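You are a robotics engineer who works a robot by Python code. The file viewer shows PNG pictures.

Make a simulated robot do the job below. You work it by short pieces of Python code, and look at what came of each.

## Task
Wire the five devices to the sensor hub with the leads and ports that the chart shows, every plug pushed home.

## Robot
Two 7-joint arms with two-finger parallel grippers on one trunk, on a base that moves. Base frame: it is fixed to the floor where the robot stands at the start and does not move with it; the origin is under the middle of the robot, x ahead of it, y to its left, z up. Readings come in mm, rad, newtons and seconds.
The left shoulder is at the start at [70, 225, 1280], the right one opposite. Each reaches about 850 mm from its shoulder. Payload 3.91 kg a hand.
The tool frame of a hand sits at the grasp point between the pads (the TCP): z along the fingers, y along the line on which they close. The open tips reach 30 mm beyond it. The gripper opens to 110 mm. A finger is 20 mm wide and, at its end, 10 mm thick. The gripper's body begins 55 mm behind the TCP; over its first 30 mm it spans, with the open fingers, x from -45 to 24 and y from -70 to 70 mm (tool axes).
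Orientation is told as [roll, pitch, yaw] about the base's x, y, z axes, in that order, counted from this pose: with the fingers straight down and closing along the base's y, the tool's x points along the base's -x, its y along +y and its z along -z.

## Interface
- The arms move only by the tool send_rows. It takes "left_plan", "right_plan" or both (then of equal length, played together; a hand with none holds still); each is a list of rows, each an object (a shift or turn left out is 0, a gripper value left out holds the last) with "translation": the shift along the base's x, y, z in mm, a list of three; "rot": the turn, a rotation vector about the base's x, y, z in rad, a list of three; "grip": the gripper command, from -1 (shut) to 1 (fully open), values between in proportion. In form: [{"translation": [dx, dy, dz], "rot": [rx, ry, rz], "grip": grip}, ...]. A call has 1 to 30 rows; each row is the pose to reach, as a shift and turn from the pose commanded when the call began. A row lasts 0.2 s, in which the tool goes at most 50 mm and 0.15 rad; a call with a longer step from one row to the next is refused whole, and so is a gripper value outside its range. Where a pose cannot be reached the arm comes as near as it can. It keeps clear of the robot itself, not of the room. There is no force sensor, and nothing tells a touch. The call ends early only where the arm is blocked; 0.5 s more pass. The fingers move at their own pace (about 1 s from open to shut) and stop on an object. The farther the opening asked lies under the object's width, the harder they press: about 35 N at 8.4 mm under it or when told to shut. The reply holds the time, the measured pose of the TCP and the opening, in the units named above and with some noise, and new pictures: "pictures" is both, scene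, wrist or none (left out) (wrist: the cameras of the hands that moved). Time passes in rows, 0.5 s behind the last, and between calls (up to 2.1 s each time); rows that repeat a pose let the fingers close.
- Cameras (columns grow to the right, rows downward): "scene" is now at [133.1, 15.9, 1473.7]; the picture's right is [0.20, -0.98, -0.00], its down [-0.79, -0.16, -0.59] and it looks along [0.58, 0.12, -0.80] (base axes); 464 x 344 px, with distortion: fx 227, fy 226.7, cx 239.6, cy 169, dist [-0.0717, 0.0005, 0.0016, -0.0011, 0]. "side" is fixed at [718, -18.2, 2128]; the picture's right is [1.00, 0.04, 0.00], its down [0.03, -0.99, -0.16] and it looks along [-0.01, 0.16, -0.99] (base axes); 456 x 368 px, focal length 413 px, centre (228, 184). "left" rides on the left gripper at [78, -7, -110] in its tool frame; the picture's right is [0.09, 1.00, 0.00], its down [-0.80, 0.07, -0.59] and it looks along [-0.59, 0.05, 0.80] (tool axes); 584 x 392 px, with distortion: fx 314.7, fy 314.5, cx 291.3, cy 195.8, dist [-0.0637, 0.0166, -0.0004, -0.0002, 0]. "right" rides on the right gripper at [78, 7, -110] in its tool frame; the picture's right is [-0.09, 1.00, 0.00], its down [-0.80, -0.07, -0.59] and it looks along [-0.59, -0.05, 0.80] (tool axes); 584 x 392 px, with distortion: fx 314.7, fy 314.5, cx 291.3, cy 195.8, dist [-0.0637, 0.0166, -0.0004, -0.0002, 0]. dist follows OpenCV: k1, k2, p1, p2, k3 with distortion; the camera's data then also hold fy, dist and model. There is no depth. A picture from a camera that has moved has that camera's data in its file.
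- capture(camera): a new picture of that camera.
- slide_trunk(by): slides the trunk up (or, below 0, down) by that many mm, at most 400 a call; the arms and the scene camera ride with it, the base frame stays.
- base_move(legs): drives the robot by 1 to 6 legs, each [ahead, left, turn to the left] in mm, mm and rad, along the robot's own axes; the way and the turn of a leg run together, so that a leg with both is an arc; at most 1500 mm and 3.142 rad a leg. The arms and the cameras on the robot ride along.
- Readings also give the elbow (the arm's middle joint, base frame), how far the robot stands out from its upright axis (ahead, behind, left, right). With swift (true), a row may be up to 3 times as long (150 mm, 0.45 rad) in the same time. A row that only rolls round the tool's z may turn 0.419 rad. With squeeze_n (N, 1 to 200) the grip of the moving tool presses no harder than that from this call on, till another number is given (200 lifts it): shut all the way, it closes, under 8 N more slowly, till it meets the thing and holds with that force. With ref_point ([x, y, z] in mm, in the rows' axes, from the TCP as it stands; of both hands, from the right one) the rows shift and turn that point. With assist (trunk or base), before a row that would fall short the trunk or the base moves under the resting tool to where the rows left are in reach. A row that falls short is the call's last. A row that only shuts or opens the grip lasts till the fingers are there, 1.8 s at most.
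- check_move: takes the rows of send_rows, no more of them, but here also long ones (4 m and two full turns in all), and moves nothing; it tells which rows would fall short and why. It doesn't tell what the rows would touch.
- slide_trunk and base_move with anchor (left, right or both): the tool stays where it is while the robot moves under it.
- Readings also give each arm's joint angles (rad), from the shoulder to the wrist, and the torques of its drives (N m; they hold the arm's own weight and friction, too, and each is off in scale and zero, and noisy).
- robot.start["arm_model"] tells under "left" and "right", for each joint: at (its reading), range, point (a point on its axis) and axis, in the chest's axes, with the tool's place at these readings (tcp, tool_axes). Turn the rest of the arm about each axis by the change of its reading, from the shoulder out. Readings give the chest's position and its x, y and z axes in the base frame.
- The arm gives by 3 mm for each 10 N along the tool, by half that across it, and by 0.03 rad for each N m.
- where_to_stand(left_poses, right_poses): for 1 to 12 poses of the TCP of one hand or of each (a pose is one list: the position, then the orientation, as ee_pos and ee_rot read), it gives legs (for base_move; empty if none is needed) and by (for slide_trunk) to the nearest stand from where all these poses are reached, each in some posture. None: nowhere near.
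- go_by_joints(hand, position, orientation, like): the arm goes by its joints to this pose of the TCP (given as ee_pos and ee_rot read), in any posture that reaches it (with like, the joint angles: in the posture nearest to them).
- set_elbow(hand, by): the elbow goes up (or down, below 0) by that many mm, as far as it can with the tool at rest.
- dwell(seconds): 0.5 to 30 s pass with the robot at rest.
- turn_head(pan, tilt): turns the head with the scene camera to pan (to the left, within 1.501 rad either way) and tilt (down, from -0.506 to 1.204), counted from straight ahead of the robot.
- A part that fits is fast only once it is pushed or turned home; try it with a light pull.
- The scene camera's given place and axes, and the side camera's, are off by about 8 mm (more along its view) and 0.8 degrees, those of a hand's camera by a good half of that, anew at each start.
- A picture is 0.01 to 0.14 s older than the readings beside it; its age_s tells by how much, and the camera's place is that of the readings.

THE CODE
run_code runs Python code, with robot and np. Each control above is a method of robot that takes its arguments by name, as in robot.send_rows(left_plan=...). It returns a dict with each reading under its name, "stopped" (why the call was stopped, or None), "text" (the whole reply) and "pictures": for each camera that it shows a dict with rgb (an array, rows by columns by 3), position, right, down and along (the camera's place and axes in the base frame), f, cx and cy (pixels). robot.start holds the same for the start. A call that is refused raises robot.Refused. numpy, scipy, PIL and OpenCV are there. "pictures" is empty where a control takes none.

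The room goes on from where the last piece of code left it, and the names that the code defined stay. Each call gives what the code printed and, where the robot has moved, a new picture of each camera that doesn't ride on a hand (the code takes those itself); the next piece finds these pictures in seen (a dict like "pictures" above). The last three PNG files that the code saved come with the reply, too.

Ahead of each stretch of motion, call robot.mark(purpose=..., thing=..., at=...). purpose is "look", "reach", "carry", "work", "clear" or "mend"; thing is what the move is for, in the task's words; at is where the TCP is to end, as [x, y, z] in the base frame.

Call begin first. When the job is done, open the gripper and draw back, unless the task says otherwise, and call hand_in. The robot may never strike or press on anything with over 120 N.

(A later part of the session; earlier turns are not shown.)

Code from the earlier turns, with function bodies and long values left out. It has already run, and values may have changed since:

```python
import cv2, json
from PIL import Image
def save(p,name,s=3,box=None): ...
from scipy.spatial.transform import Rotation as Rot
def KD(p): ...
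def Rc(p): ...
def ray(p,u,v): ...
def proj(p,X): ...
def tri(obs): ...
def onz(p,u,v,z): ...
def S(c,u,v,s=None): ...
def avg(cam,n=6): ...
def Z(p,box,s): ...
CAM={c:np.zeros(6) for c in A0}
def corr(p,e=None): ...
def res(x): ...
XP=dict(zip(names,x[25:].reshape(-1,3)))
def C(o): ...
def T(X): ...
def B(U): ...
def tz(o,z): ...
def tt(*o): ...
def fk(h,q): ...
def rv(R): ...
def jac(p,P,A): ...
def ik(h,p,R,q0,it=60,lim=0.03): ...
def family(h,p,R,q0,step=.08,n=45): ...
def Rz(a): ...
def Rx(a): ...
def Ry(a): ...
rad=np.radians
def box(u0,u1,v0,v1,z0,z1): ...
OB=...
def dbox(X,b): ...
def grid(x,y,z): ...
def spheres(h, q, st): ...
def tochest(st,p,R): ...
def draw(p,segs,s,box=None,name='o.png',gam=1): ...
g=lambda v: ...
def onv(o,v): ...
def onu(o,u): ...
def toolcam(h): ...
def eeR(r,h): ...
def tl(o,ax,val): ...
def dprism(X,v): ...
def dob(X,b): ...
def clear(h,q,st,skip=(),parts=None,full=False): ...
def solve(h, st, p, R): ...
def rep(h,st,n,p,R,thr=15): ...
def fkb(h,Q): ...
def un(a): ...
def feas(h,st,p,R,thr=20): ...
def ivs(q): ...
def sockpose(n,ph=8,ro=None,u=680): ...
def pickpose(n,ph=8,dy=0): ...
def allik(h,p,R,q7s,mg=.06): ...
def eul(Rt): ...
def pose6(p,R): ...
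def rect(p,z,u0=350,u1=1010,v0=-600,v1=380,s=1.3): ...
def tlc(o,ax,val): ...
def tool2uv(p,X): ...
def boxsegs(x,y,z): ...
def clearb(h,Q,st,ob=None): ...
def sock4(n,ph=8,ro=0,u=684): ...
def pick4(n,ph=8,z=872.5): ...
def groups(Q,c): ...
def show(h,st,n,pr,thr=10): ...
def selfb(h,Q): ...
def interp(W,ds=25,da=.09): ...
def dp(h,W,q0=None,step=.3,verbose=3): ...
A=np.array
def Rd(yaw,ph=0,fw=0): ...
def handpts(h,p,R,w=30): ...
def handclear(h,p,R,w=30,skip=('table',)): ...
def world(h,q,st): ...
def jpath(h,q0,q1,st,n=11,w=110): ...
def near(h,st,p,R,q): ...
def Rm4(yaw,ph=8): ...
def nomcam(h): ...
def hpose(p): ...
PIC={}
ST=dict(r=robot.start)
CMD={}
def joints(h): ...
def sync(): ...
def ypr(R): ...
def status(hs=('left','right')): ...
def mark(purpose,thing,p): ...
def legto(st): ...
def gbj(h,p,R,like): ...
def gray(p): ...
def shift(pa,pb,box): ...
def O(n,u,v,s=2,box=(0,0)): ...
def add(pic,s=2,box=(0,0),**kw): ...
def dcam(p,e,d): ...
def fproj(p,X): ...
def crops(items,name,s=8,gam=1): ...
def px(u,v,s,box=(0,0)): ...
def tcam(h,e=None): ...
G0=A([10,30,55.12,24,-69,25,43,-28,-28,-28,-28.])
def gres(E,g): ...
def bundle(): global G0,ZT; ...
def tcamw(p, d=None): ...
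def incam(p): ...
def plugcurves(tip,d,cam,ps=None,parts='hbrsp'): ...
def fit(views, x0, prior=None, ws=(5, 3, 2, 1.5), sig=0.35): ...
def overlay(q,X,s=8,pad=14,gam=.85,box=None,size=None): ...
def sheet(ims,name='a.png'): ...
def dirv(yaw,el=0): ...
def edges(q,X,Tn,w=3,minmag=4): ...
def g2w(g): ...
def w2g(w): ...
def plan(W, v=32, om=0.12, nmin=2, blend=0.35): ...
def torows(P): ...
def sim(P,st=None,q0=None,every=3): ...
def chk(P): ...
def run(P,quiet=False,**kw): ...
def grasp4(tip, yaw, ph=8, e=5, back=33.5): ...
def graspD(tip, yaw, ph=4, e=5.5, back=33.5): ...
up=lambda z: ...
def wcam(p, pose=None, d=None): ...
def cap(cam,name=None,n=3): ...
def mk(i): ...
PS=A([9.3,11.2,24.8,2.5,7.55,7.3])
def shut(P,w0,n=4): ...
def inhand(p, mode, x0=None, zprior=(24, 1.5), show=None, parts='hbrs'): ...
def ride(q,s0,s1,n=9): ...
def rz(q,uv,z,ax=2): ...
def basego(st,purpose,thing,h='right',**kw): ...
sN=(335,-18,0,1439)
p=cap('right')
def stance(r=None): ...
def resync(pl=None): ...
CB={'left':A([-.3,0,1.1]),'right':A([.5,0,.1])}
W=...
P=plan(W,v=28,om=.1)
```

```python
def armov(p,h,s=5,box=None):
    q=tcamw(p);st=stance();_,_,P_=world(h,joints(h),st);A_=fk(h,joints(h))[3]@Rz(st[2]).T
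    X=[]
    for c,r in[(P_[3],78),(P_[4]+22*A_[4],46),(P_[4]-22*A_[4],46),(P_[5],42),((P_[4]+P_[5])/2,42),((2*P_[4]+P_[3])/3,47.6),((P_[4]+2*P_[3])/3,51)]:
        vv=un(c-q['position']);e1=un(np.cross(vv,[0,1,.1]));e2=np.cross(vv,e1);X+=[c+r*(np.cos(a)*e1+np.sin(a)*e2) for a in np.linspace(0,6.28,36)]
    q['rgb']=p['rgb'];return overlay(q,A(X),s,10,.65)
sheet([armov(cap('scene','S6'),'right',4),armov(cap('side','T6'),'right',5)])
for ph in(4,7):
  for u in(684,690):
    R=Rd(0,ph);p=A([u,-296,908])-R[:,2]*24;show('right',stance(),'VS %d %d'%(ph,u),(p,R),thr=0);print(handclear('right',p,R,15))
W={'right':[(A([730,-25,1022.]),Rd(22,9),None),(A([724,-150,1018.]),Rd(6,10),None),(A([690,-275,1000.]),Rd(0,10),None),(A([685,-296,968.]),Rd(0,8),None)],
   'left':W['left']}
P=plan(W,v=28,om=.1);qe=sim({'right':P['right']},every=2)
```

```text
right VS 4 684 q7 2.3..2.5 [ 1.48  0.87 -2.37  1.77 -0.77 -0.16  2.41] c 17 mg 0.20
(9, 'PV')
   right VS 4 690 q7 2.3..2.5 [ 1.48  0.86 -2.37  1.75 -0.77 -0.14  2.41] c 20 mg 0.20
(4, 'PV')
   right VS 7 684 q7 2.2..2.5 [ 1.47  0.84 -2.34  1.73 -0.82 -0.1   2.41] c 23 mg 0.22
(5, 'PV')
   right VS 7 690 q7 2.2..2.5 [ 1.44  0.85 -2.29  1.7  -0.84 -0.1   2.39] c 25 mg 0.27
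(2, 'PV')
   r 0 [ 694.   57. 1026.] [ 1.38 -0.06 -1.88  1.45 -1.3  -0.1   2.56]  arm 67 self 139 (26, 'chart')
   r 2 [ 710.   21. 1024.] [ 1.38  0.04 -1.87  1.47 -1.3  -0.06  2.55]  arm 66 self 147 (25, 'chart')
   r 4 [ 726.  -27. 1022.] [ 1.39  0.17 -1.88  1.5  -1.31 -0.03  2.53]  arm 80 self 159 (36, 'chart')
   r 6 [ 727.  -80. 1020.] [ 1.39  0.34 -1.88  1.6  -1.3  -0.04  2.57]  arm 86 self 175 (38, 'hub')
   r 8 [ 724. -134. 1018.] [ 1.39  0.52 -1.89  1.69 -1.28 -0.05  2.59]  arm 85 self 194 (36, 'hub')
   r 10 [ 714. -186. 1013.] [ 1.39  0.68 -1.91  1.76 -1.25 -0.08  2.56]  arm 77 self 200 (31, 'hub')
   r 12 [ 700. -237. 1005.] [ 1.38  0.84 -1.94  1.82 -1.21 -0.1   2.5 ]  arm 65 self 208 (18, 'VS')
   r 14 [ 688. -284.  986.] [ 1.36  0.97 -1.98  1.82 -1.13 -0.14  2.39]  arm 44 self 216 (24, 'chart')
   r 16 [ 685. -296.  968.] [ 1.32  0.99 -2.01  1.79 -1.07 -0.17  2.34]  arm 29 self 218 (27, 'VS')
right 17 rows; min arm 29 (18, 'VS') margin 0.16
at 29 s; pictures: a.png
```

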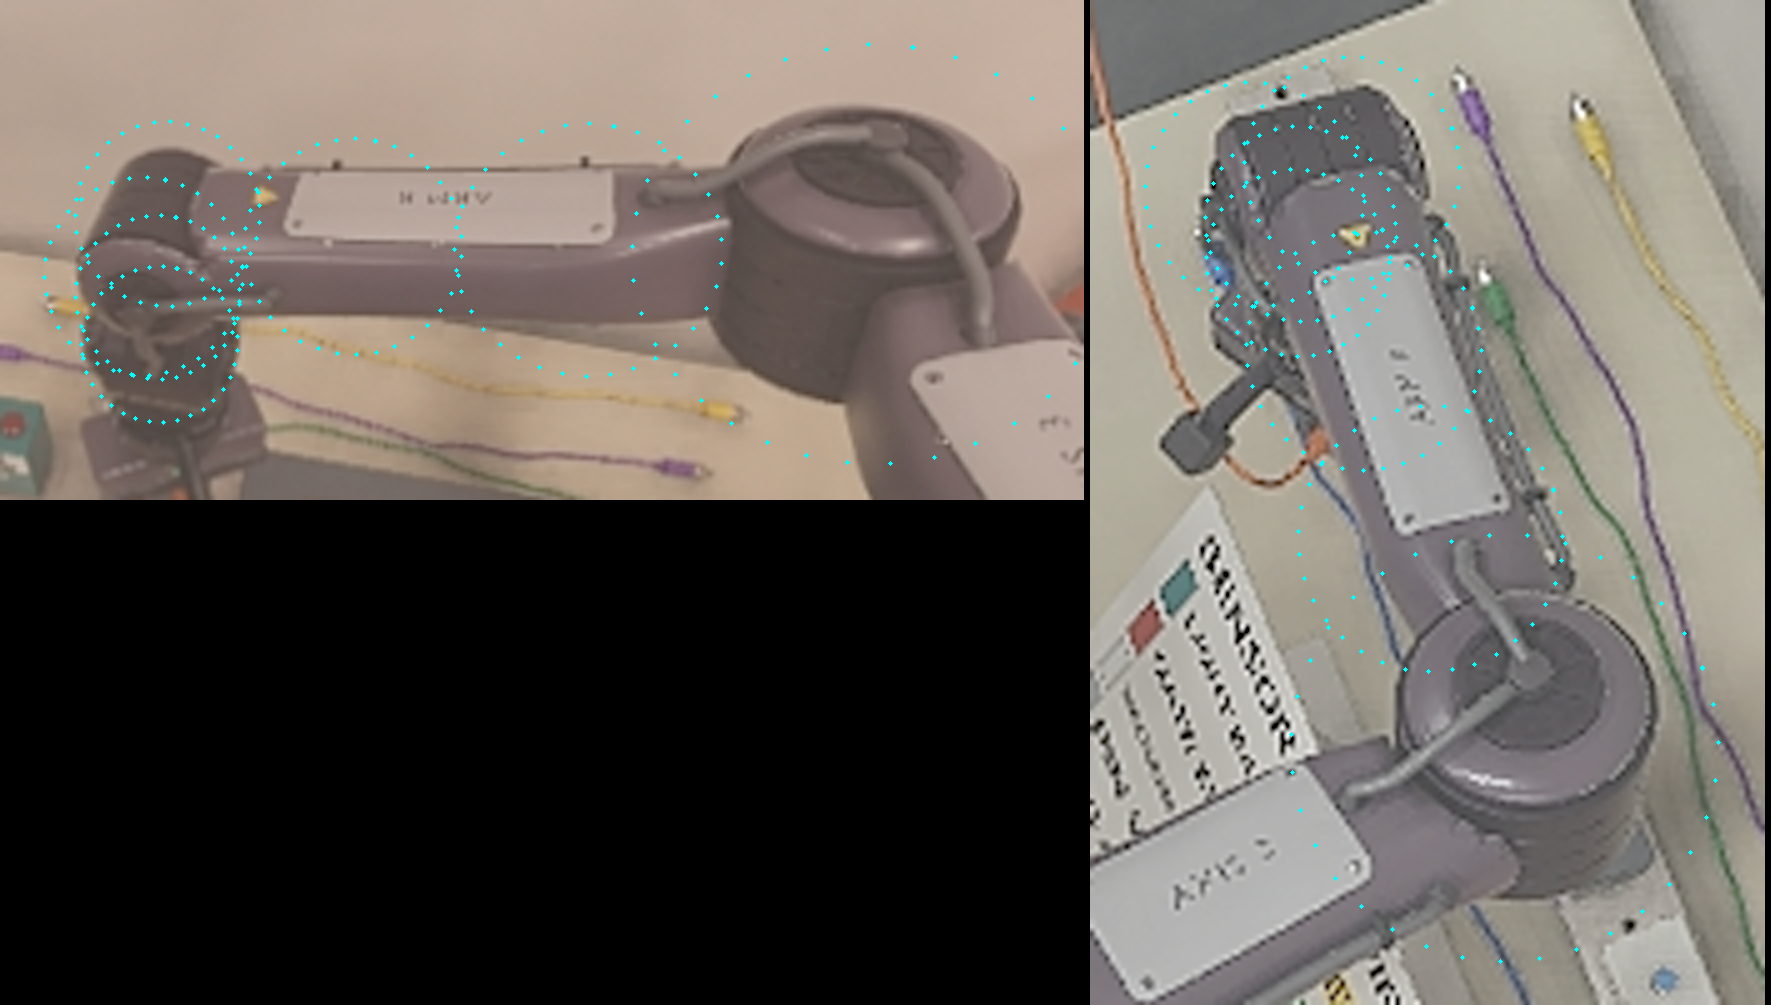

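```python
chk(P)
mark('carry','orange lead, plug for the vacuum switch',W['right'][-1][0])
run(P)
for h,n in(('left','L7'),('right','R7')): p=cap(h,n);print(hpose(p)[0])
save(PIC['R7'],'a.png',3);save(PIC['L7'],'b.png',2)
```

```text
every row is in reach
t 33.8 stop None stance [ 333.71  -19.92   -0.03 1437.7 ]
  right [ 685.84 -296.21  967.7 ] cmd [ 685. -296.  968.] w 13.4 q [ 1.36  0.99 -2.04  1.82 -1.06 -0.17  2.36] arm clr 30 elb [ 575. -485. 1391.]
  left [ 621.49  236.09 1008.1 ] cmd [ 620.  235. 1010.] w 13.2 q [ 1.45  1.26 -2.12  2.18 -0.95 -0.28  0.45] arm clr 231 elb [ 510.  486. 1413.]
[ 620.52  236.   1011.69]
[ 685.12 -295.06  966.89]
at 34 s; pictures: scene, side, a.png, b.png
```

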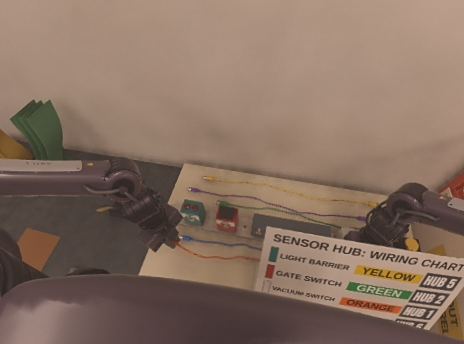

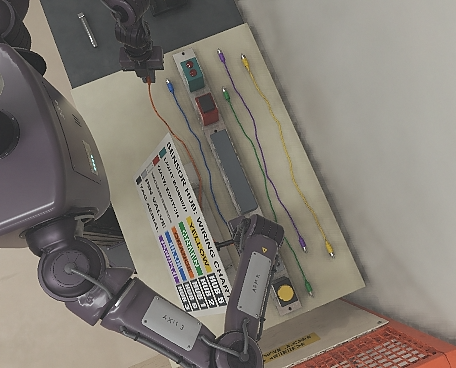

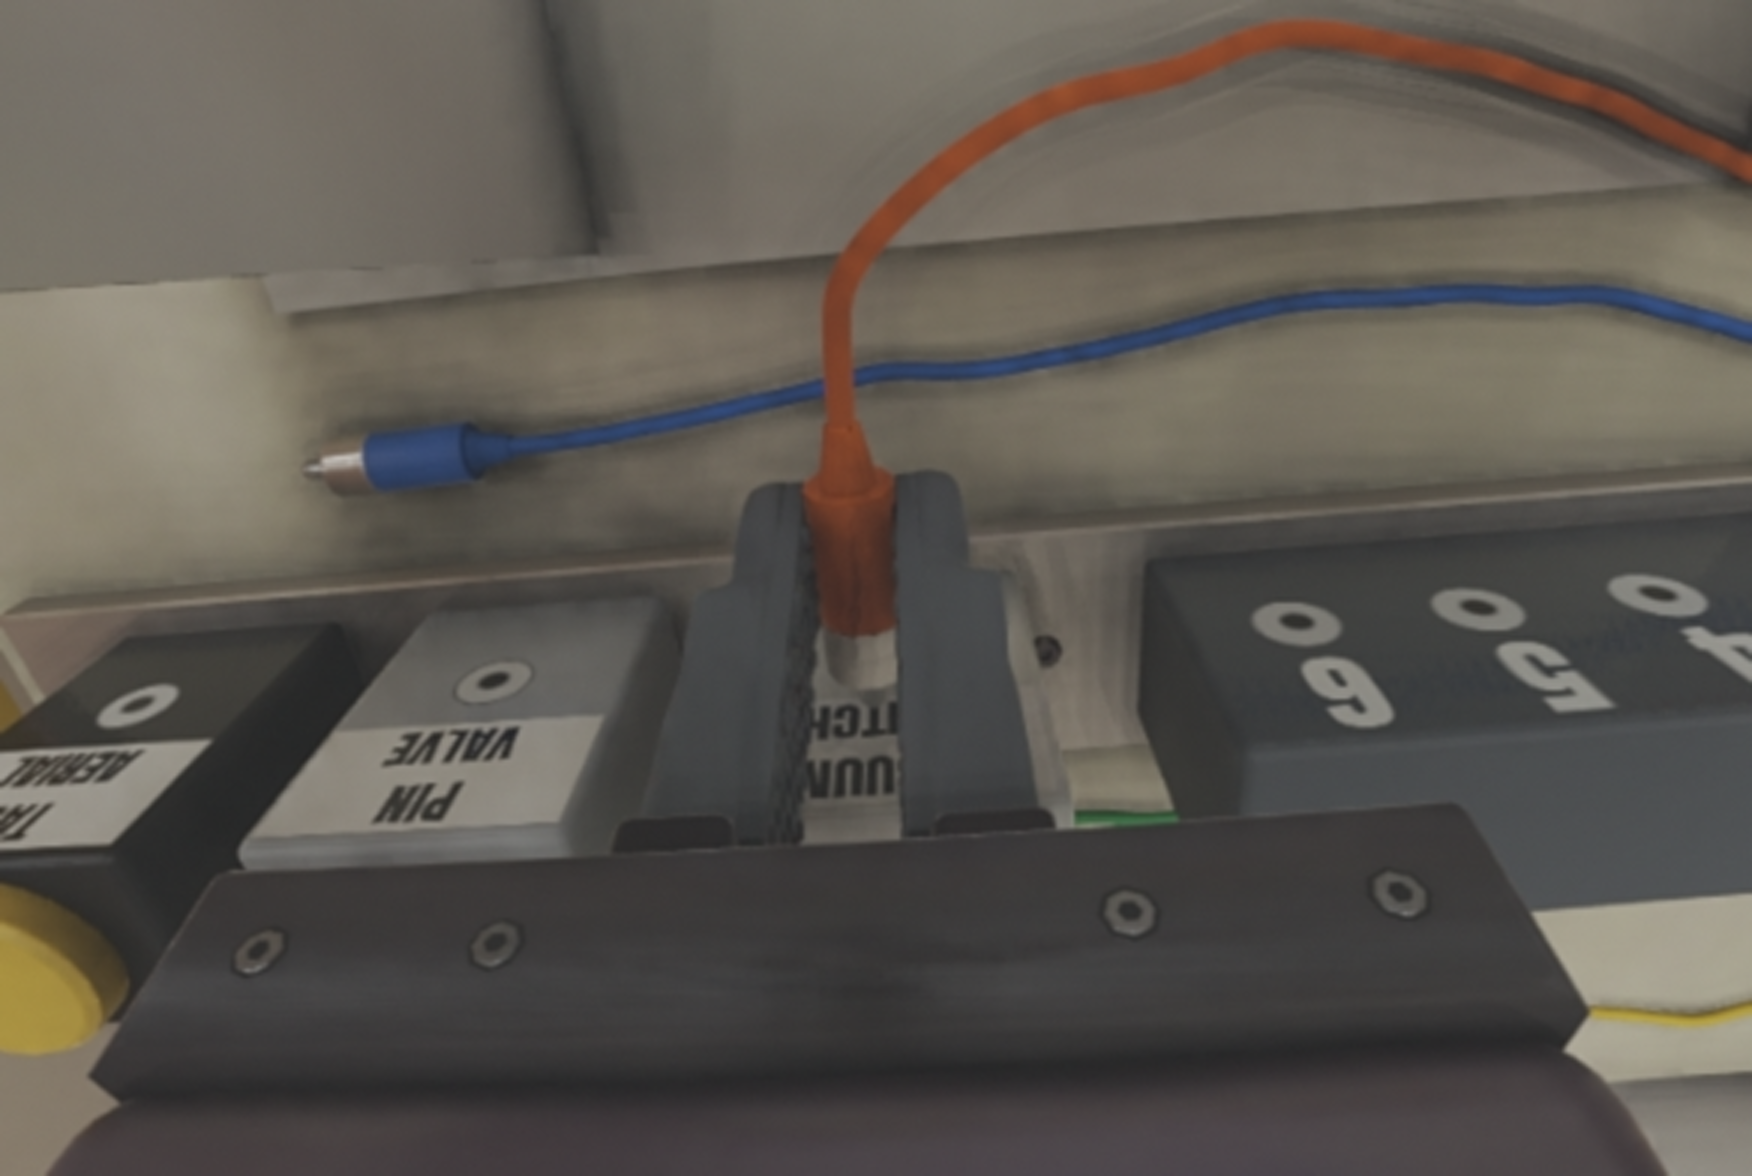

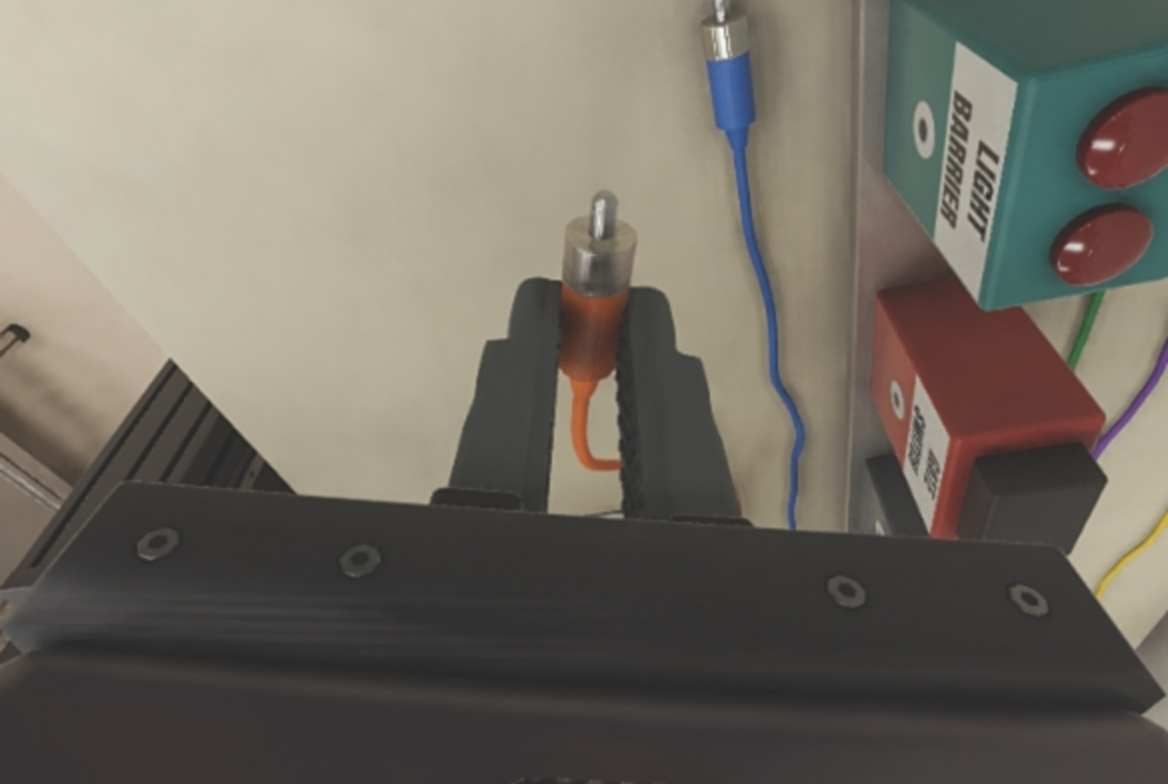

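```python
MP=dict(uf=724.5,uh=724.5,Dd=50,Dh=50,wd=62,zd=961,zh=951,hl=20,hr=-232,LB=225,GS=105,VS=-296,PV=-387,TA=-478,H1=-4,dH=40,zs=908,zsh=908,Ro=9,Ri=3.3,rho=2.5,
        ur0=716,ur1=786,zr=868,vr0=336,vr1=-548,zl0=922,zl1=954,wl=56,psi=0.,dLB=0.,dGS=0.,dPV=0.,dTA=0.)
MK=list(MP);MI={k:i for i,k in enumerate(MK)};TH0=A([MP[k] for k in MK],float)
def E_(**kw):
    v=np.zeros(len(MK))
    for k,a in kw.items(): v[MI[k]]+=a
    return v
DEV=['LB','GS','VS','PV','TA']
def boxes():
    o={d:(A([E_(uf=1),E_(**{d:1,'wd':-.5}),E_(zr=1)]),A([E_(uf=1,Dd=1),E_(**{d:1,'wd':.5}),E_(zd=1)])) for d in DEV}
    o['hub']=(A([E_(uh=1),E_(hr=1),E_(zr=1)]),A([E_(uh=1,Dh=1),E_(hl=1),E_(zh=1)]));return o
BX=boxes()
SK={d:A([E_(uf=1),E_(**{d:1}),E_(zs=1)+(E_(**{'d'+d:1}) if d!='VS' else 0)]) for d in DEV}
SK.update({'H%d'%(i+1):A([E_(uh=1),E_(H1=1,dH=-i),E_(zsh=1)]) for i in range(6)})
def railX(X,th):
    a=th[MI['psi']]/1000;Y=X.copy();Y[...,0]-=a*(X[...,1]+100);Y[...,1]+=a*(X[...,0]-724);return Y
def socket(n): return railX(SK[n]@TH0,TH0)
def gripmask(h,w,plug):
    c=tcam(h);m=np.zeros((392,584),np.uint8)
    polys=[grid([-11,11],[s*w/2,s*(w/2+11)],[31,0]) for s in(1,-1)]+[grid([-11,13],[s*w/2,s*(w/2+18)],[8,-60]) for s in(1,-1)]+[grid([-24,25],[-57,57],[-55,-85])]+[grid([-20,25],[s*w/2,s*(w/2+18)],[-46,-60]) for s in(1,-1)]
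    if plug: polys.append(grid([-38,38],[-8.5,8.5],[14,33]))
    for X in polys: cv2.fillConvexPoly(m,cv2.convexHull(np.clip(fproj(c,X),-2000,2000).round().astype(np.int32)),1)
    m[335:]=1;return cv2.dilate(m,np.ones((7,7),np.uint8))
def hidden(X,o,skip,th):
    hid=np.zeros(len(X),bool);d=o-X;ex={'LB':(8,12),'GS':(0,20),'VS':(10,14),'PV':(8,32),'TA':(3,12)}
    bs=[(k,lo@th,hi@th) for k,(lo,hi) in BX.items()]+[('top'+k,BX[k][0]@th*[1,1,0]+[a,a,th[MI['zd']]],BX[k][1]@th+[-a,-a,b]) for k,(a,b) in ex.items()]
    for k,lo,hi in bs:
        if k==skip: continue
        with np.errstate(all='ignore'): t0=(lo-.8-X)/d;t1=(hi+.8-X)/d
        hid|=(np.minimum(t0,t1).max(1)<np.maximum(t0,t1).min(1))&(np.maximum(t0,t1).min(1)>0)
    for k in('chart',):
        c,hs,R=OB[k];Xl=(X-c)@R;dl=d@R;t0=(-hs-2-Xl)/dl;t1=(hs+2-Xl)/dl;a=np.minimum(t0,t1).max(1);hid|=(a<np.maximum(t0,t1).min(1))&(a>0)&(a<1)
    return hid
def samples(q,mask,th):
    o=q['position'];As=[];Ts=[];Ws=[];rho=E_(rho=1)
    def put(Am,Tn,skip,w=1):
        Am=A(Am);Tn=np.broadcast_to(A(Tn,float),(len(Am),3));X=Am@th;Y=(X-o)@np.c_[q['right'],q['down'],q['along']]
        ok=(Y[:,2]>30)&(np.hypot(Y[:,0],Y[:,1])<1.3*Y[:,2]);uv=fproj(q,X).round().astype(int)
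        ok&=(uv[:,0]>4)&(uv[:,0]<579)&(uv[:,1]>4)&(uv[:,1]<387);ok[ok]=mask[uv[ok,1],uv[ok,0]]==0;ok&=~hidden(X,o,skip,th)
        As.append(Am[ok]);Ts.append(Tn[ok]);Ws.append(np.full(ok.sum(),w))
    for k,(lo,hi) in BX.items():
        l,hh=lo@th,hi@th
        for ax in range(3):
            i,j=[a for a in range(3) if a!=ax]
            for si in(-1,1):
                for sj in(-1,1):
                    if j==2 and sj<0: continue
                    vi=(o[i]-(hh if si>0 else l)[i])*si;vj=(o[j]-(hh if sj>0 else l)[j])*sj
                    if vi*vj>=0: continue
                    n=np.zeros(3);n[i],n[j]=si*abs(vj),sj*abs(vi);n=un(n);L=hh[ax]-l[ax];Am=[]
                    for t in np.linspace(7/L,1-7/L,max(3,int(L/5))):
                        M=np.zeros((3,len(MK)));M[ax]=lo[ax]*(1-t)+hi[ax]*t
                        M[i]=(hi if si>0 else lo)[i]+(n[i]-si)*rho;M[j]=(hi if sj>0 else lo)[j]+(n[j]-sj)*rho;Am.append(M)
                    put(Am,np.eye(3)[ax],k,.6)
    for n,M in SK.items():
        c=M@th;dd=np.linalg.norm(o-c);g=(c[0]-o[0])/dd
        if g<.2: continue
        for rk,N in(('Ro',20),('Ri',10)):
            if rk=='Ri' and 315*3.3*g/dd<1.8: continue
            an=np.arange(N)*2*np.pi/N;put([M+np.outer([0,np.cos(a),np.sin(a)],E_(**{rk:1})) for a in an],np.c_[0*an,-np.sin(an),np.cos(an)],n if n in DEV else 'hub')
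        if n in DEV and n!='VS':
            for zk in('zl0','zl1'): put([[E_(uf=1),E_(**{n:1,'wl':t}),E_(**{zk:1})] for t in np.linspace(-.42,.42,8)],[0,1,0],n,.7)
            for s in(-.5,.5): put([[E_(uf=1),E_(**{n:1,'wl':s}),E_(zl0=1-t,zl1=t)] for t in np.linspace(.15,.85,5)],[0,0,1],n,.5)
    return np.concatenate(As),np.concatenate(Ts),np.concatenate(Ws)
for k in('L0','L1','R0','R1'):
    t,R=hpose(PIC[k]);PIC[k]['pose']=(t+R@CB[PIC[k]['cam']],R)
WID={'L0':110,'L1':110,'L2':110,'L5':14,'L6':14,'L7':14,'R5':14,'R6':14,'R7':14}
for k in WID: PIC[k]['mask']=gripmask(PIC[k]['cam'],WID[k],WID[k]<16)
DW={}
def showfit(k,s=2,box=None):
    q=wcam(PIC[k],d=DW.get(k));Am,_,_=samples(q,PIC[k]['mask'],TH0);return overlay(q,railX(Am@TH0,TH0),s,box=box or(0,0,584,330))
Image.fromarray(np.vstack([np.hstack([showfit('R7'),showfit('R6')]),np.hstack([showfit('L7'),showfit('L0')])])).save('a.png')
```

```text
at 34 s; pictures: none, as the robot has not moved
```

View /workdir/runs/start0/a.png

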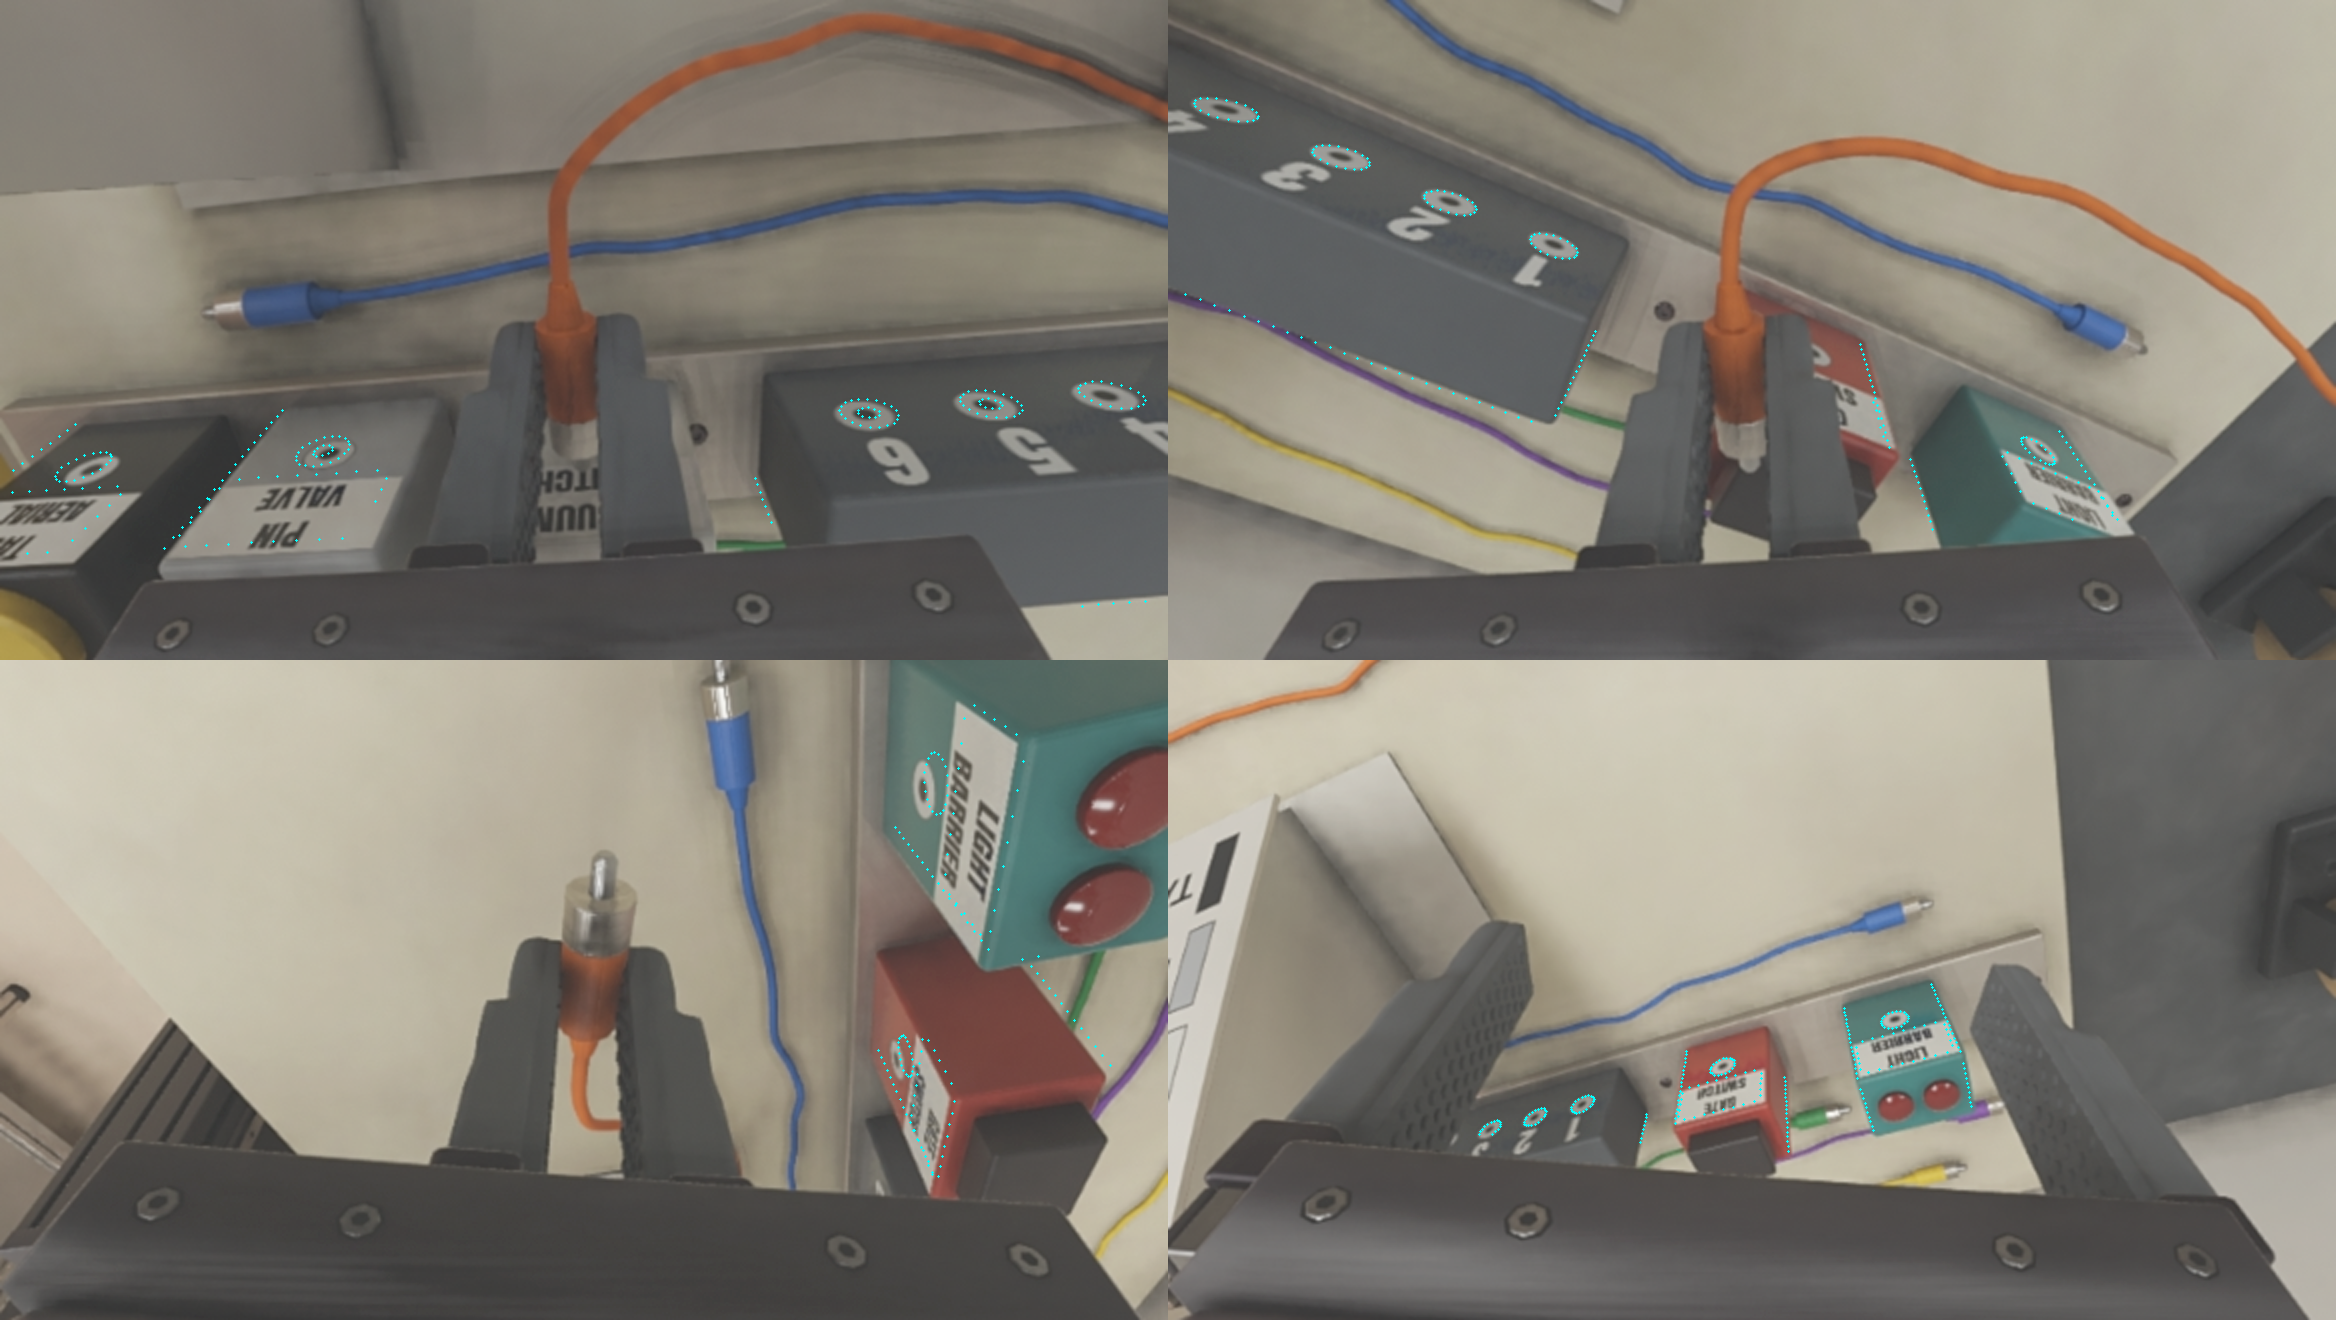

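```python
MP.update(pr=.3,us=751,sv1=325,sv2=45,sv3=-256,sv4=-537,zsc=870,zl0=924,zl1=955,wl=58,wd=61,Ro=8.5,Ri=3)
MK=list(MP);MI={k:i for i,k in enumerate(MK)};TH0=A([MP[k] for k in MK],float);THP=TH0.copy();BX=boxes()
SK={d:A([E_(uf=1,pr=-1),E_(**{d:1}),E_(zs=1)+(E_(**{'d'+d:1}) if d!='VS' else 0)]) for d in DEV}
SK.update({'H%d'%(i+1):A([E_(uh=1,pr=-1),E_(H1=1,dH=-i),E_(zsh=1)]) for i in range(6)})
FP=dict(SK);FP.update({'s%d'%i:A([E_(us=1),E_(**{'sv%d'%i:1}),E_(zsc=1)]) for i in(1,2,3,4)})
for d in DEV:
    for a,s in(('L',.5),('R',-.5)):
        for b in'01': FP[d+a+b]=A([E_(uf=1),E_(**{d:1,'wl':s}),E_(**{'zl'+b:1})])
PTS={}
def addp(k,s,box=(0,0),**kw): PTS.setdefault(k,{}).update({n:px(*a,s,box) for n,a in kw.items()})
addp('R7',3,TA=(138,705),PV=(493,681),H6=(1296,623),H5=(1477,609),H4=(1657,595),s3=(1047,650),PVL0=(604,716),PVR0=(322,730),PVL1=(556,822),TAL0=(210,740),TAL1=(115,847))
addp('R6',2,H4=(56,111),H3=(171,157),H2=(281,202),H1=(385,246),LB=(873,449),s2=(497,311),s1=(956,500),LBR0=(834,452))
addp('L7',2,LB=(923,130),GS=(897,400),LBL0=(957,42),LBL1=(1017,83),LBR1=(982,297),LBR0=(934,232))
addp('L0',5,(130,100),LB=(1166,398),GS=(737,515),H1=(385,611),H2=(266,644),H3=(153,674),s2=(595,555),LBL0=(1294,402),LBR0=(1060,463),LBL1=(1330,478),LBR1=(1083,542),GSL0=(841,524),GSR0=(630,578))
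addp('L1',2,H1=(113,334),H2=(72,331),s1=(459,359));addp('L2',2,s2=(1151,500));addp('L5',2,s1=(1107,561));addp('R5',2,H3=(36,604));addp('R1',2,s4=(451,419))
CAM0={h:CAM[h].copy() for h in('left','right')}
SG=np.full(len(MK),4.)
for k,s in dict(dLB=1,dGS=1,dPV=1,dTA=1,psi=3,pr=1,rho=1,dH=.5).items(): SG[MI[k]]=s
from scipy.sparse import lil_matrix
def gfit(pics,ws=(None,2.5,1.5),sp=.8,sr=.002):
    global TH0,G0
    nm=len(MK);n0=nm+23;x=np.r_[TH0,CAM['left'],CAM['right'],G0,np.ravel([DW.get(k,np.zeros(6)) for k in pics])]
    def setx(x): CAM['left'],CAM['right']=x[nm:nm+6].copy(),x[nm+6:nm+12].copy()
    for w in ws:
        setx(x);M=[]
        for i,k in enumerate(pics):
            pt=PTS.get(k,{});Ap=A([FP[n] for n in pt]).reshape(-1,3,nm);up_=A(list(pt.values())).reshape(-1,2);e=None
            if w and 'mask' in PIC[k]:
                q=wcam(PIC[k],d=x[n0+6*i:n0+6*i+6]);Am,Tn,Wt=samples(q,PIC[k]['mask'],x[:nm])
                if len(Am): uv,n,wt=edges(q,railX(Am@x[:nm],x[:nm]),Tn,w);e=(Am,uv,n,wt*Wt)
            M.append((Ap,up_,e))
        def blk(x,i):
            k=pics[i];d=x[n0+6*i:n0+6*i+6];q=wcam(PIC[k],d=d);Ap,up_,e=M[i];th=x[:nm];r=[d[:3]/sp,d[3:]/sr]
            if len(Ap): r.append(((fproj(q,railX(Ap@th,th))-up_)/(.5 if e is None else 1.)).ravel())
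            if e: r.append(((fproj(q,railX(e[0]@th,th))-e[1])*e[2]).sum(1)*e[3]/.5)
            return np.concatenate(r)
        def head(x): return np.concatenate([(x[:nm]-THP)/SG,gres(CAM,x[nm+12:n0])]+[(CAM[h]-CAM0[h])/A([3,3,3,.003,.003,.003]) for h in CAM0])
        def res(x): setx(x);return np.concatenate([head(x)]+[blk(x,i) for i in range(len(pics))])
        ln=[len(head(x))]+[len(blk(x,i)) for i in range(len(pics))];cs=np.r_[0,np.cumsum(ln)]
        def J(x):
            r0=res(x);Jm=np.zeros((len(r0),len(x)))
            for j in range(n0): y=x.copy();y[j]+=1e-5;Jm[:,j]=(res(y)-r0)/1e-5
            for j in range(6):
                y=x.copy();y[n0+j::6]+=1e-5;dr=(res(y)-r0)/1e-5
                for i in range(len(pics)): Jm[cs[i+1]:cs[i+2],n0+6*i+j]=dr[cs[i+1]:cs[i+2]]
            return Jm
        rob=np.ones(cs[-1],bool);rob[:cs[1]]=False
        for i in range(len(pics)): rob[cs[i+1]:cs[i+1]+6]=False
        for it in range(4):
            r=res(x);Wr=np.where(rob,1/np.sqrt(1+(r/(1.5 if w else 4))**2),1);Jm=J(x)*Wr[:,None];H=Jm.T@Jm;x=x-np.linalg.solve(H,Jm.T@(r*Wr))
    setx(x);TH0=x[:nm].copy();G0=x[nm+12:n0].copy();sd=np.sqrt(np.diag(np.linalg.inv(H)));r=res(x)
    print(' '.join('%s %.2f(%.2f)'%(k,TH0[i],sd[i]) for i,k in enumerate(MK) if k[:2] not in('ur','vr','zr')))
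    for h in CAM0: print(h,CAM[h][:3],np.degrees(CAM[h][3:]))
    print('grip rms %.2f'%np.sqrt(np.mean(gres(CAM,G0)**2)))
    for i,k in enumerate(pics):
        DW[k]=x[n0+6*i:n0+6*i+6].copy();rr=r[cs[i+1]+6:cs[i+2]];print(k,DW[k][:3],np.degrees(DW[k][3:]),len(rr),'med %.2f'%(np.median(abs(rr)) if len(rr) else 0))
PL_=['L0','L1','L2','L5','L7','R1','R5','R6','R7']
gfit(PL_)
Image.fromarray(np.vstack([np.hstack([showfit('R7'),showfit('R6')]),np.hstack([showfit('L7'),showfit('L0')])])).save('b.png')
```

```text
uf 724.47(0.51) uh 724.17(0.52) Dd 50.23(0.30) Dh 49.75(1.01) wd 64.21(0.37) zd 964.60(1.76) zh 953.75(1.25) hl 20.05(0.50) hr -231.99(1.19) LB 225.41(0.43) GS 105.32(0.45) VS -296.00(4.00) PV -385.16(0.83) TA -475.18(1.09) H1 -4.68(0.45) dH 39.98(0.09) zs 907.49(0.83) zsh 908.12(0.66) Ro 8.87(0.04) Ri 3.34(0.09) rho 2.39(0.41) zl0 923.43(0.68) zl1 956.53(0.62) wl 61.03(0.28) psi 3.29(1.01) dLB 0.11(0.53) dGS 0.15(0.55) dPV -0.30(0.53) dTA 0.02(0.54) pr -0.02(0.12) us 750.42(0.81) sv1 323.91(1.17) sv2 45.88(0.84) sv3 -253.86(1.02) sv4 -535.54(1.72) zsc 871.75(1.05)
left [ 0.14 -1.93  7.47] [ 0.14 -0.64 -0.38]
right [  3.78 -10.1   -1.53] [-0.19 -0.26  0.1 ]
grip rms 0.49
L0 [-0.76 -0.29  0.16] [-0.01  0.02  0.03] 274 med 0.26
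L1 [-0.26 -0.57 -0.04] [-0.1   0.03 -0.06] 112 med 0.30
L2 [-0.24 -0.34  0.01] [-0.01  0.01 -0.05] 4 med 0.25
L5 [ 0.19  0.24 -0.14] [0.03 0.01 0.06] 2 med 0.28
L7 [2.   1.24 0.06] [0.06 0.   0.2 ] 151 med 0.25
R1 [-0.23 -0.06 -0.16] [ 0.    0.05 -0.02] 2 med 0.32
R5 [ 0.15 -0.46  0.34] [-0.04 -0.05 -0.04] 22 med 0.36
R6 [ 0.16 -0.57 -0.72] [ 0.04 -0.03 -0.1 ] 229 med 0.26
R7 [-0.97  0.49  0.14] [ 0.15 -0.05  0.06] 229 med 0.31
at 34 s; pictures: none, as the robot has not moved
```

```python
def plugcurves2(tip,d,cam,mode,ps=None):
    Lp,Ls,Lh,rp,rs,rh=PS if ps is None else ps;X=[];Tn=[]
    w=cam-tip;e1=w-(w@d)*d;D=np.linalg.norm(e1);e1=e1/D;e2=np.cross(d,e1)
    def sil(s0,s1,r,n):
        a=np.arccos(r/D)
        for sg in(1,-1):
            for s in np.linspace(s0,s1,n): X.append(tip-s*d+r*(np.cos(a)*e1+sg*np.sin(a)*e2));Tn.append(d)
    def arc(s,r,a0,a1,n):
        for a in rad(np.linspace(a0,a1,n)): X.append(tip-s*d+r*(np.cos(a)*e1+np.sin(a)*e2));Tn.append(-np.sin(a)*e1+np.cos(a)*e2)
    def cap_(n):
        c=tip-rp*d;vv=un(cam-c);f=un(d-(d@vv)*vv)
        for a in rad(np.linspace(-75,75,n)): X.append(c+rp*(np.cos(a)*f+np.sin(a)*e2));Tn.append(-np.sin(a)*f+np.cos(a)*e2)
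    L=Lp+Ls+Lh;arc(Lp+Ls,rh,-52,52,13)
    if mode==4:
        sil(Lp+1.5,Lp+Ls-1.5,rs,6);arc(Lp,rs,-60,60,9);arc(Lp,rs,100,140,4);arc(Lp,rs,-140,-100,4);arc(L,rh-.2,40,58,3);arc(L,rh-.2,-58,-40,3);sil(3,6,rp,2);cap_(7)
    else:
        arc(L,rh-.2,-60,60,9);arc(L,rh-.2,95,135,5);arc(L,rh-.2,-135,-95,5);arc(Lp,rs,25,50,3);arc(Lp,rs,-50,-25,3);cap_(7)
    return A(X),A(Tn)
def inhand(ps_,mode,x0=None,zp=(24,.5),tp=None,ws=(6,4,2.5,1.5),quiet=False):
    ps_=ps_ if isinstance(ps_,list) else [ps_];qs=[incam(p) for p in ps_];sg=1 if mode==4 else -1
    def pose(x):
        d=A([sg*np.cos(x[3])*np.cos(x[4]),np.sin(x[3])*np.cos(x[4]),np.sin(x[4])]);return x[:3]+33*d,d
    tp=tp or((-8,3) if mode==4 else(-4,3))
    x0=A([0,0,zp[0],0,rad(tp[0])]) if x0 is None else x0
    x=fit([(lambda x,q=q:q,lambda x,q:plugcurves2(*pose(x),q['position'],mode)) for q in qs],x0,lambda x:[(x[2]-zp[0])/zp[1],x[1]/.7,x[3]/.02,(np.degrees(x[4])-tp[0])/tp[1]],ws=ws)
    inhand.ims=[overlay(q,plugcurves2(*pose(x),q['position'],mode)[0],7,12) for q in qs]
    if not quiet: print(ps_[0]['cam'],'centre',x[:3],'yaw,tilt',np.degrees(x[3:]),'tip',pose(x)[0],'sd',fit.sd[:3],np.degrees(fit.sd[3:]),'rms %.2f'%fit.rms)
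    return x,*pose(x)
for k in('R4','R5','R6','R7'): inhand(PIC[k],0,zp=(23.2,.5))
inhand([PIC[k] for k in('R5','R6','R7')],0,zp=(23.2,5))
IR=inhand([PIC[k] for k in('R5','R6','R7')],0,zp=(23.2,.5));ims=inhand.ims
for k in('L4','L5','L6','L7'): inhand(PIC[k],4,zp=(24,.5))
inhand([PIC[k] for k in('L5','L6','L7')],4,zp=(24,5))
IL=inhand([PIC[k] for k in('L5','L6','L7')],4,zp=(24,.5));sheet(ims+inhand.ims[:2])
```

```text
right centre [-0.96 -0.25 24.73] yaw,tilt [-0.44 -4.36] tip [-33.86  -0.5   22.23] sd [0.49 0.09 0.68] [0.33 0.67] rms 0.33
right centre [-0.97 -0.23 24.91] yaw,tilt [ 0.   -4.63] tip [-33.87  -0.23  22.25] sd [0.39 0.08 0.55] [0.24 0.47] rms 0.25
right centre [-0.12  0.05 23.71] yaw,tilt [-0.55 -4.55] tip [-33.01  -0.27  21.09] sd [0.59 0.1  0.8 ] [0.32 0.54] rms 0.32
right centre [-0.65 -0.17 24.14] yaw,tilt [-0.43 -3.07] tip [-33.6   -0.42  22.37] sd [0.38 0.08 0.53] [0.2  0.48] rms 0.16
right centre [-1.07 -0.23 24.88] yaw,tilt [-0.16 -4.38] tip [-33.97  -0.32  22.35] sd [0.24 0.06 0.34] [0.18 0.4 ] rms 0.33
right centre [-1.01 -0.22 24.77] yaw,tilt [-0.17 -4.2 ] tip [-33.92  -0.32  22.35] sd [0.24 0.06 0.34] [0.18 0.4 ] rms 0.32
left centre [ 1.83 -0.12 25.17] yaw,tilt [-0.05 -8.44] tip [34.47 -0.14 20.33] sd [0.29 0.12 0.49] [0.31 0.4 ] rms 0.20
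left centre [ 2.05 -0.11 24.5 ] yaw,tilt [-0.17 -7.81] tip [34.74 -0.21 20.02] sd [0.25 0.09 0.41] [0.26 0.39] rms 0.31
left centre [ 1.99 -0.23 24.77] yaw,tilt [ 0.47 -7.95] tip [34.67  0.04 20.21] sd [0.26 0.1  0.43] [0.24 0.42] rms 0.26
left centre [ 1.94 -0.06 25.06] yaw,tilt [-0.16 -8.42] tip [34.58 -0.15 20.23] sd [0.2  0.09 0.35] [0.25 0.35] rms 0.25
left centre [ 1.88 -0.19 25.  ] yaw,tilt [ 0.27 -7.96] tip [34.56 -0.04 20.44] sd [0.13 0.06 0.23] [0.16 0.24] rms 0.33
left centre [ 1.9  -0.19 24.96] yaw,tilt [ 0.27 -7.97] tip [34.58 -0.04 20.38] sd [0.13 0.06 0.23] [0.16 0.24] rms 0.32
at 34 s; pictures: none, as the robot has not moved
```

View /workdir/runs/start0/a.png

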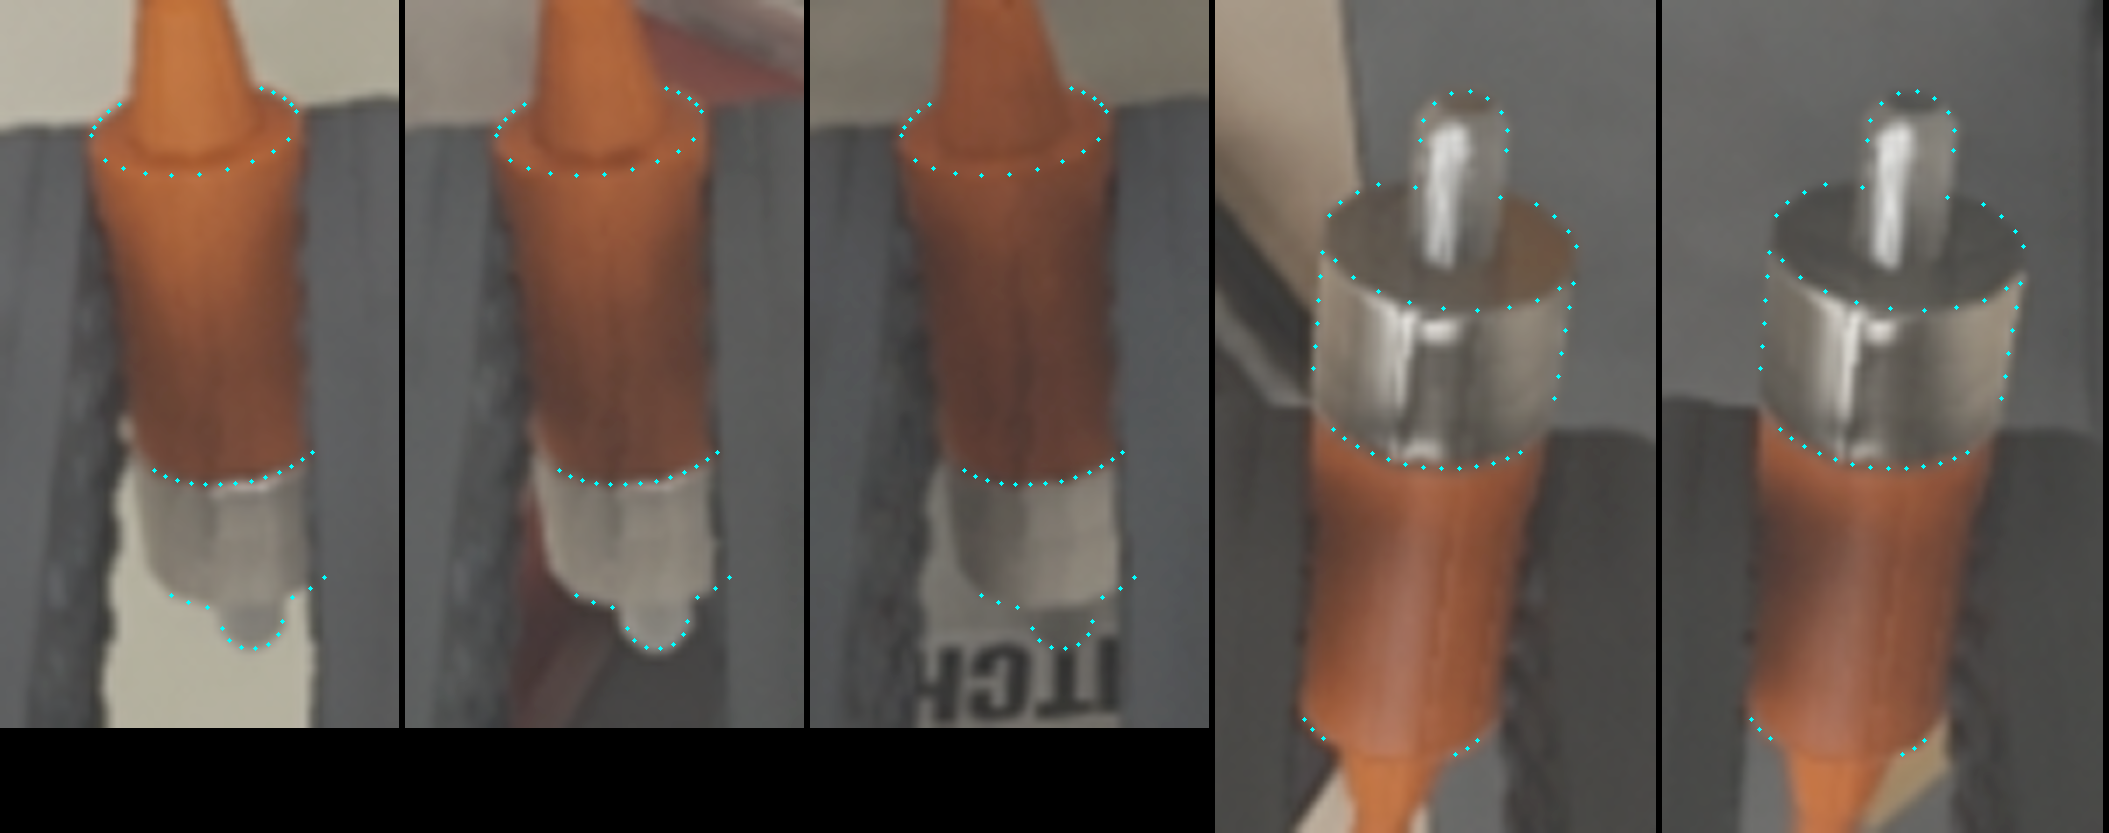

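```python
qs=[wcam(PIC[k],d=DW[k]) for k in('L0','L7','R6')];q7_=wcam(PIC['R7'],d=DW['R7'])
V=[(lambda x,q=q:q,lambda x,q:plugcurves(x[:3],dirv(x[3]),q['position'],x[7:],'hbrs')) for q in qs]+[(lambda x:q7_,lambda x,q:plugcurves(A([x[4],x[5],x[2]]),dirv(x[6]),q['position'],x[7:],'hbrs'))]
t=rz(q7_,px(303,469,3),867.5);print(t)
x=fit(V,np.r_[672,269,867,np.pi/2,t[:2],-np.pi/2,PS],lambda x:(x[7:]-PS)/[.01,1,1,.01,1,1]);print(x,fit.sd,fit.rms)
sheet([overlay(q,plugcurves(x[:3],dirv(x[3]),q['position'],x[7:])[0],7,6) for q in qs]+[overlay(q7_,plugcurves(A([x[4],x[5],x[2]]),dirv(x[6]),q7_['position'],x[7:])[0],7,6)])
```

```text
[ 684.11 -438.53  867.5 ]
[ 671.27  268.93  865.22    1.59  685.53 -439.61   -1.54    9.3    11.05   24.8     2.5     7.63    7.24] [0.14 0.14 0.13 0.   0.23 0.18 0.01 0.01 0.15 0.11 0.01 0.1  0.04] 0.20272386161798475
at 34 s; pictures: a.png
```

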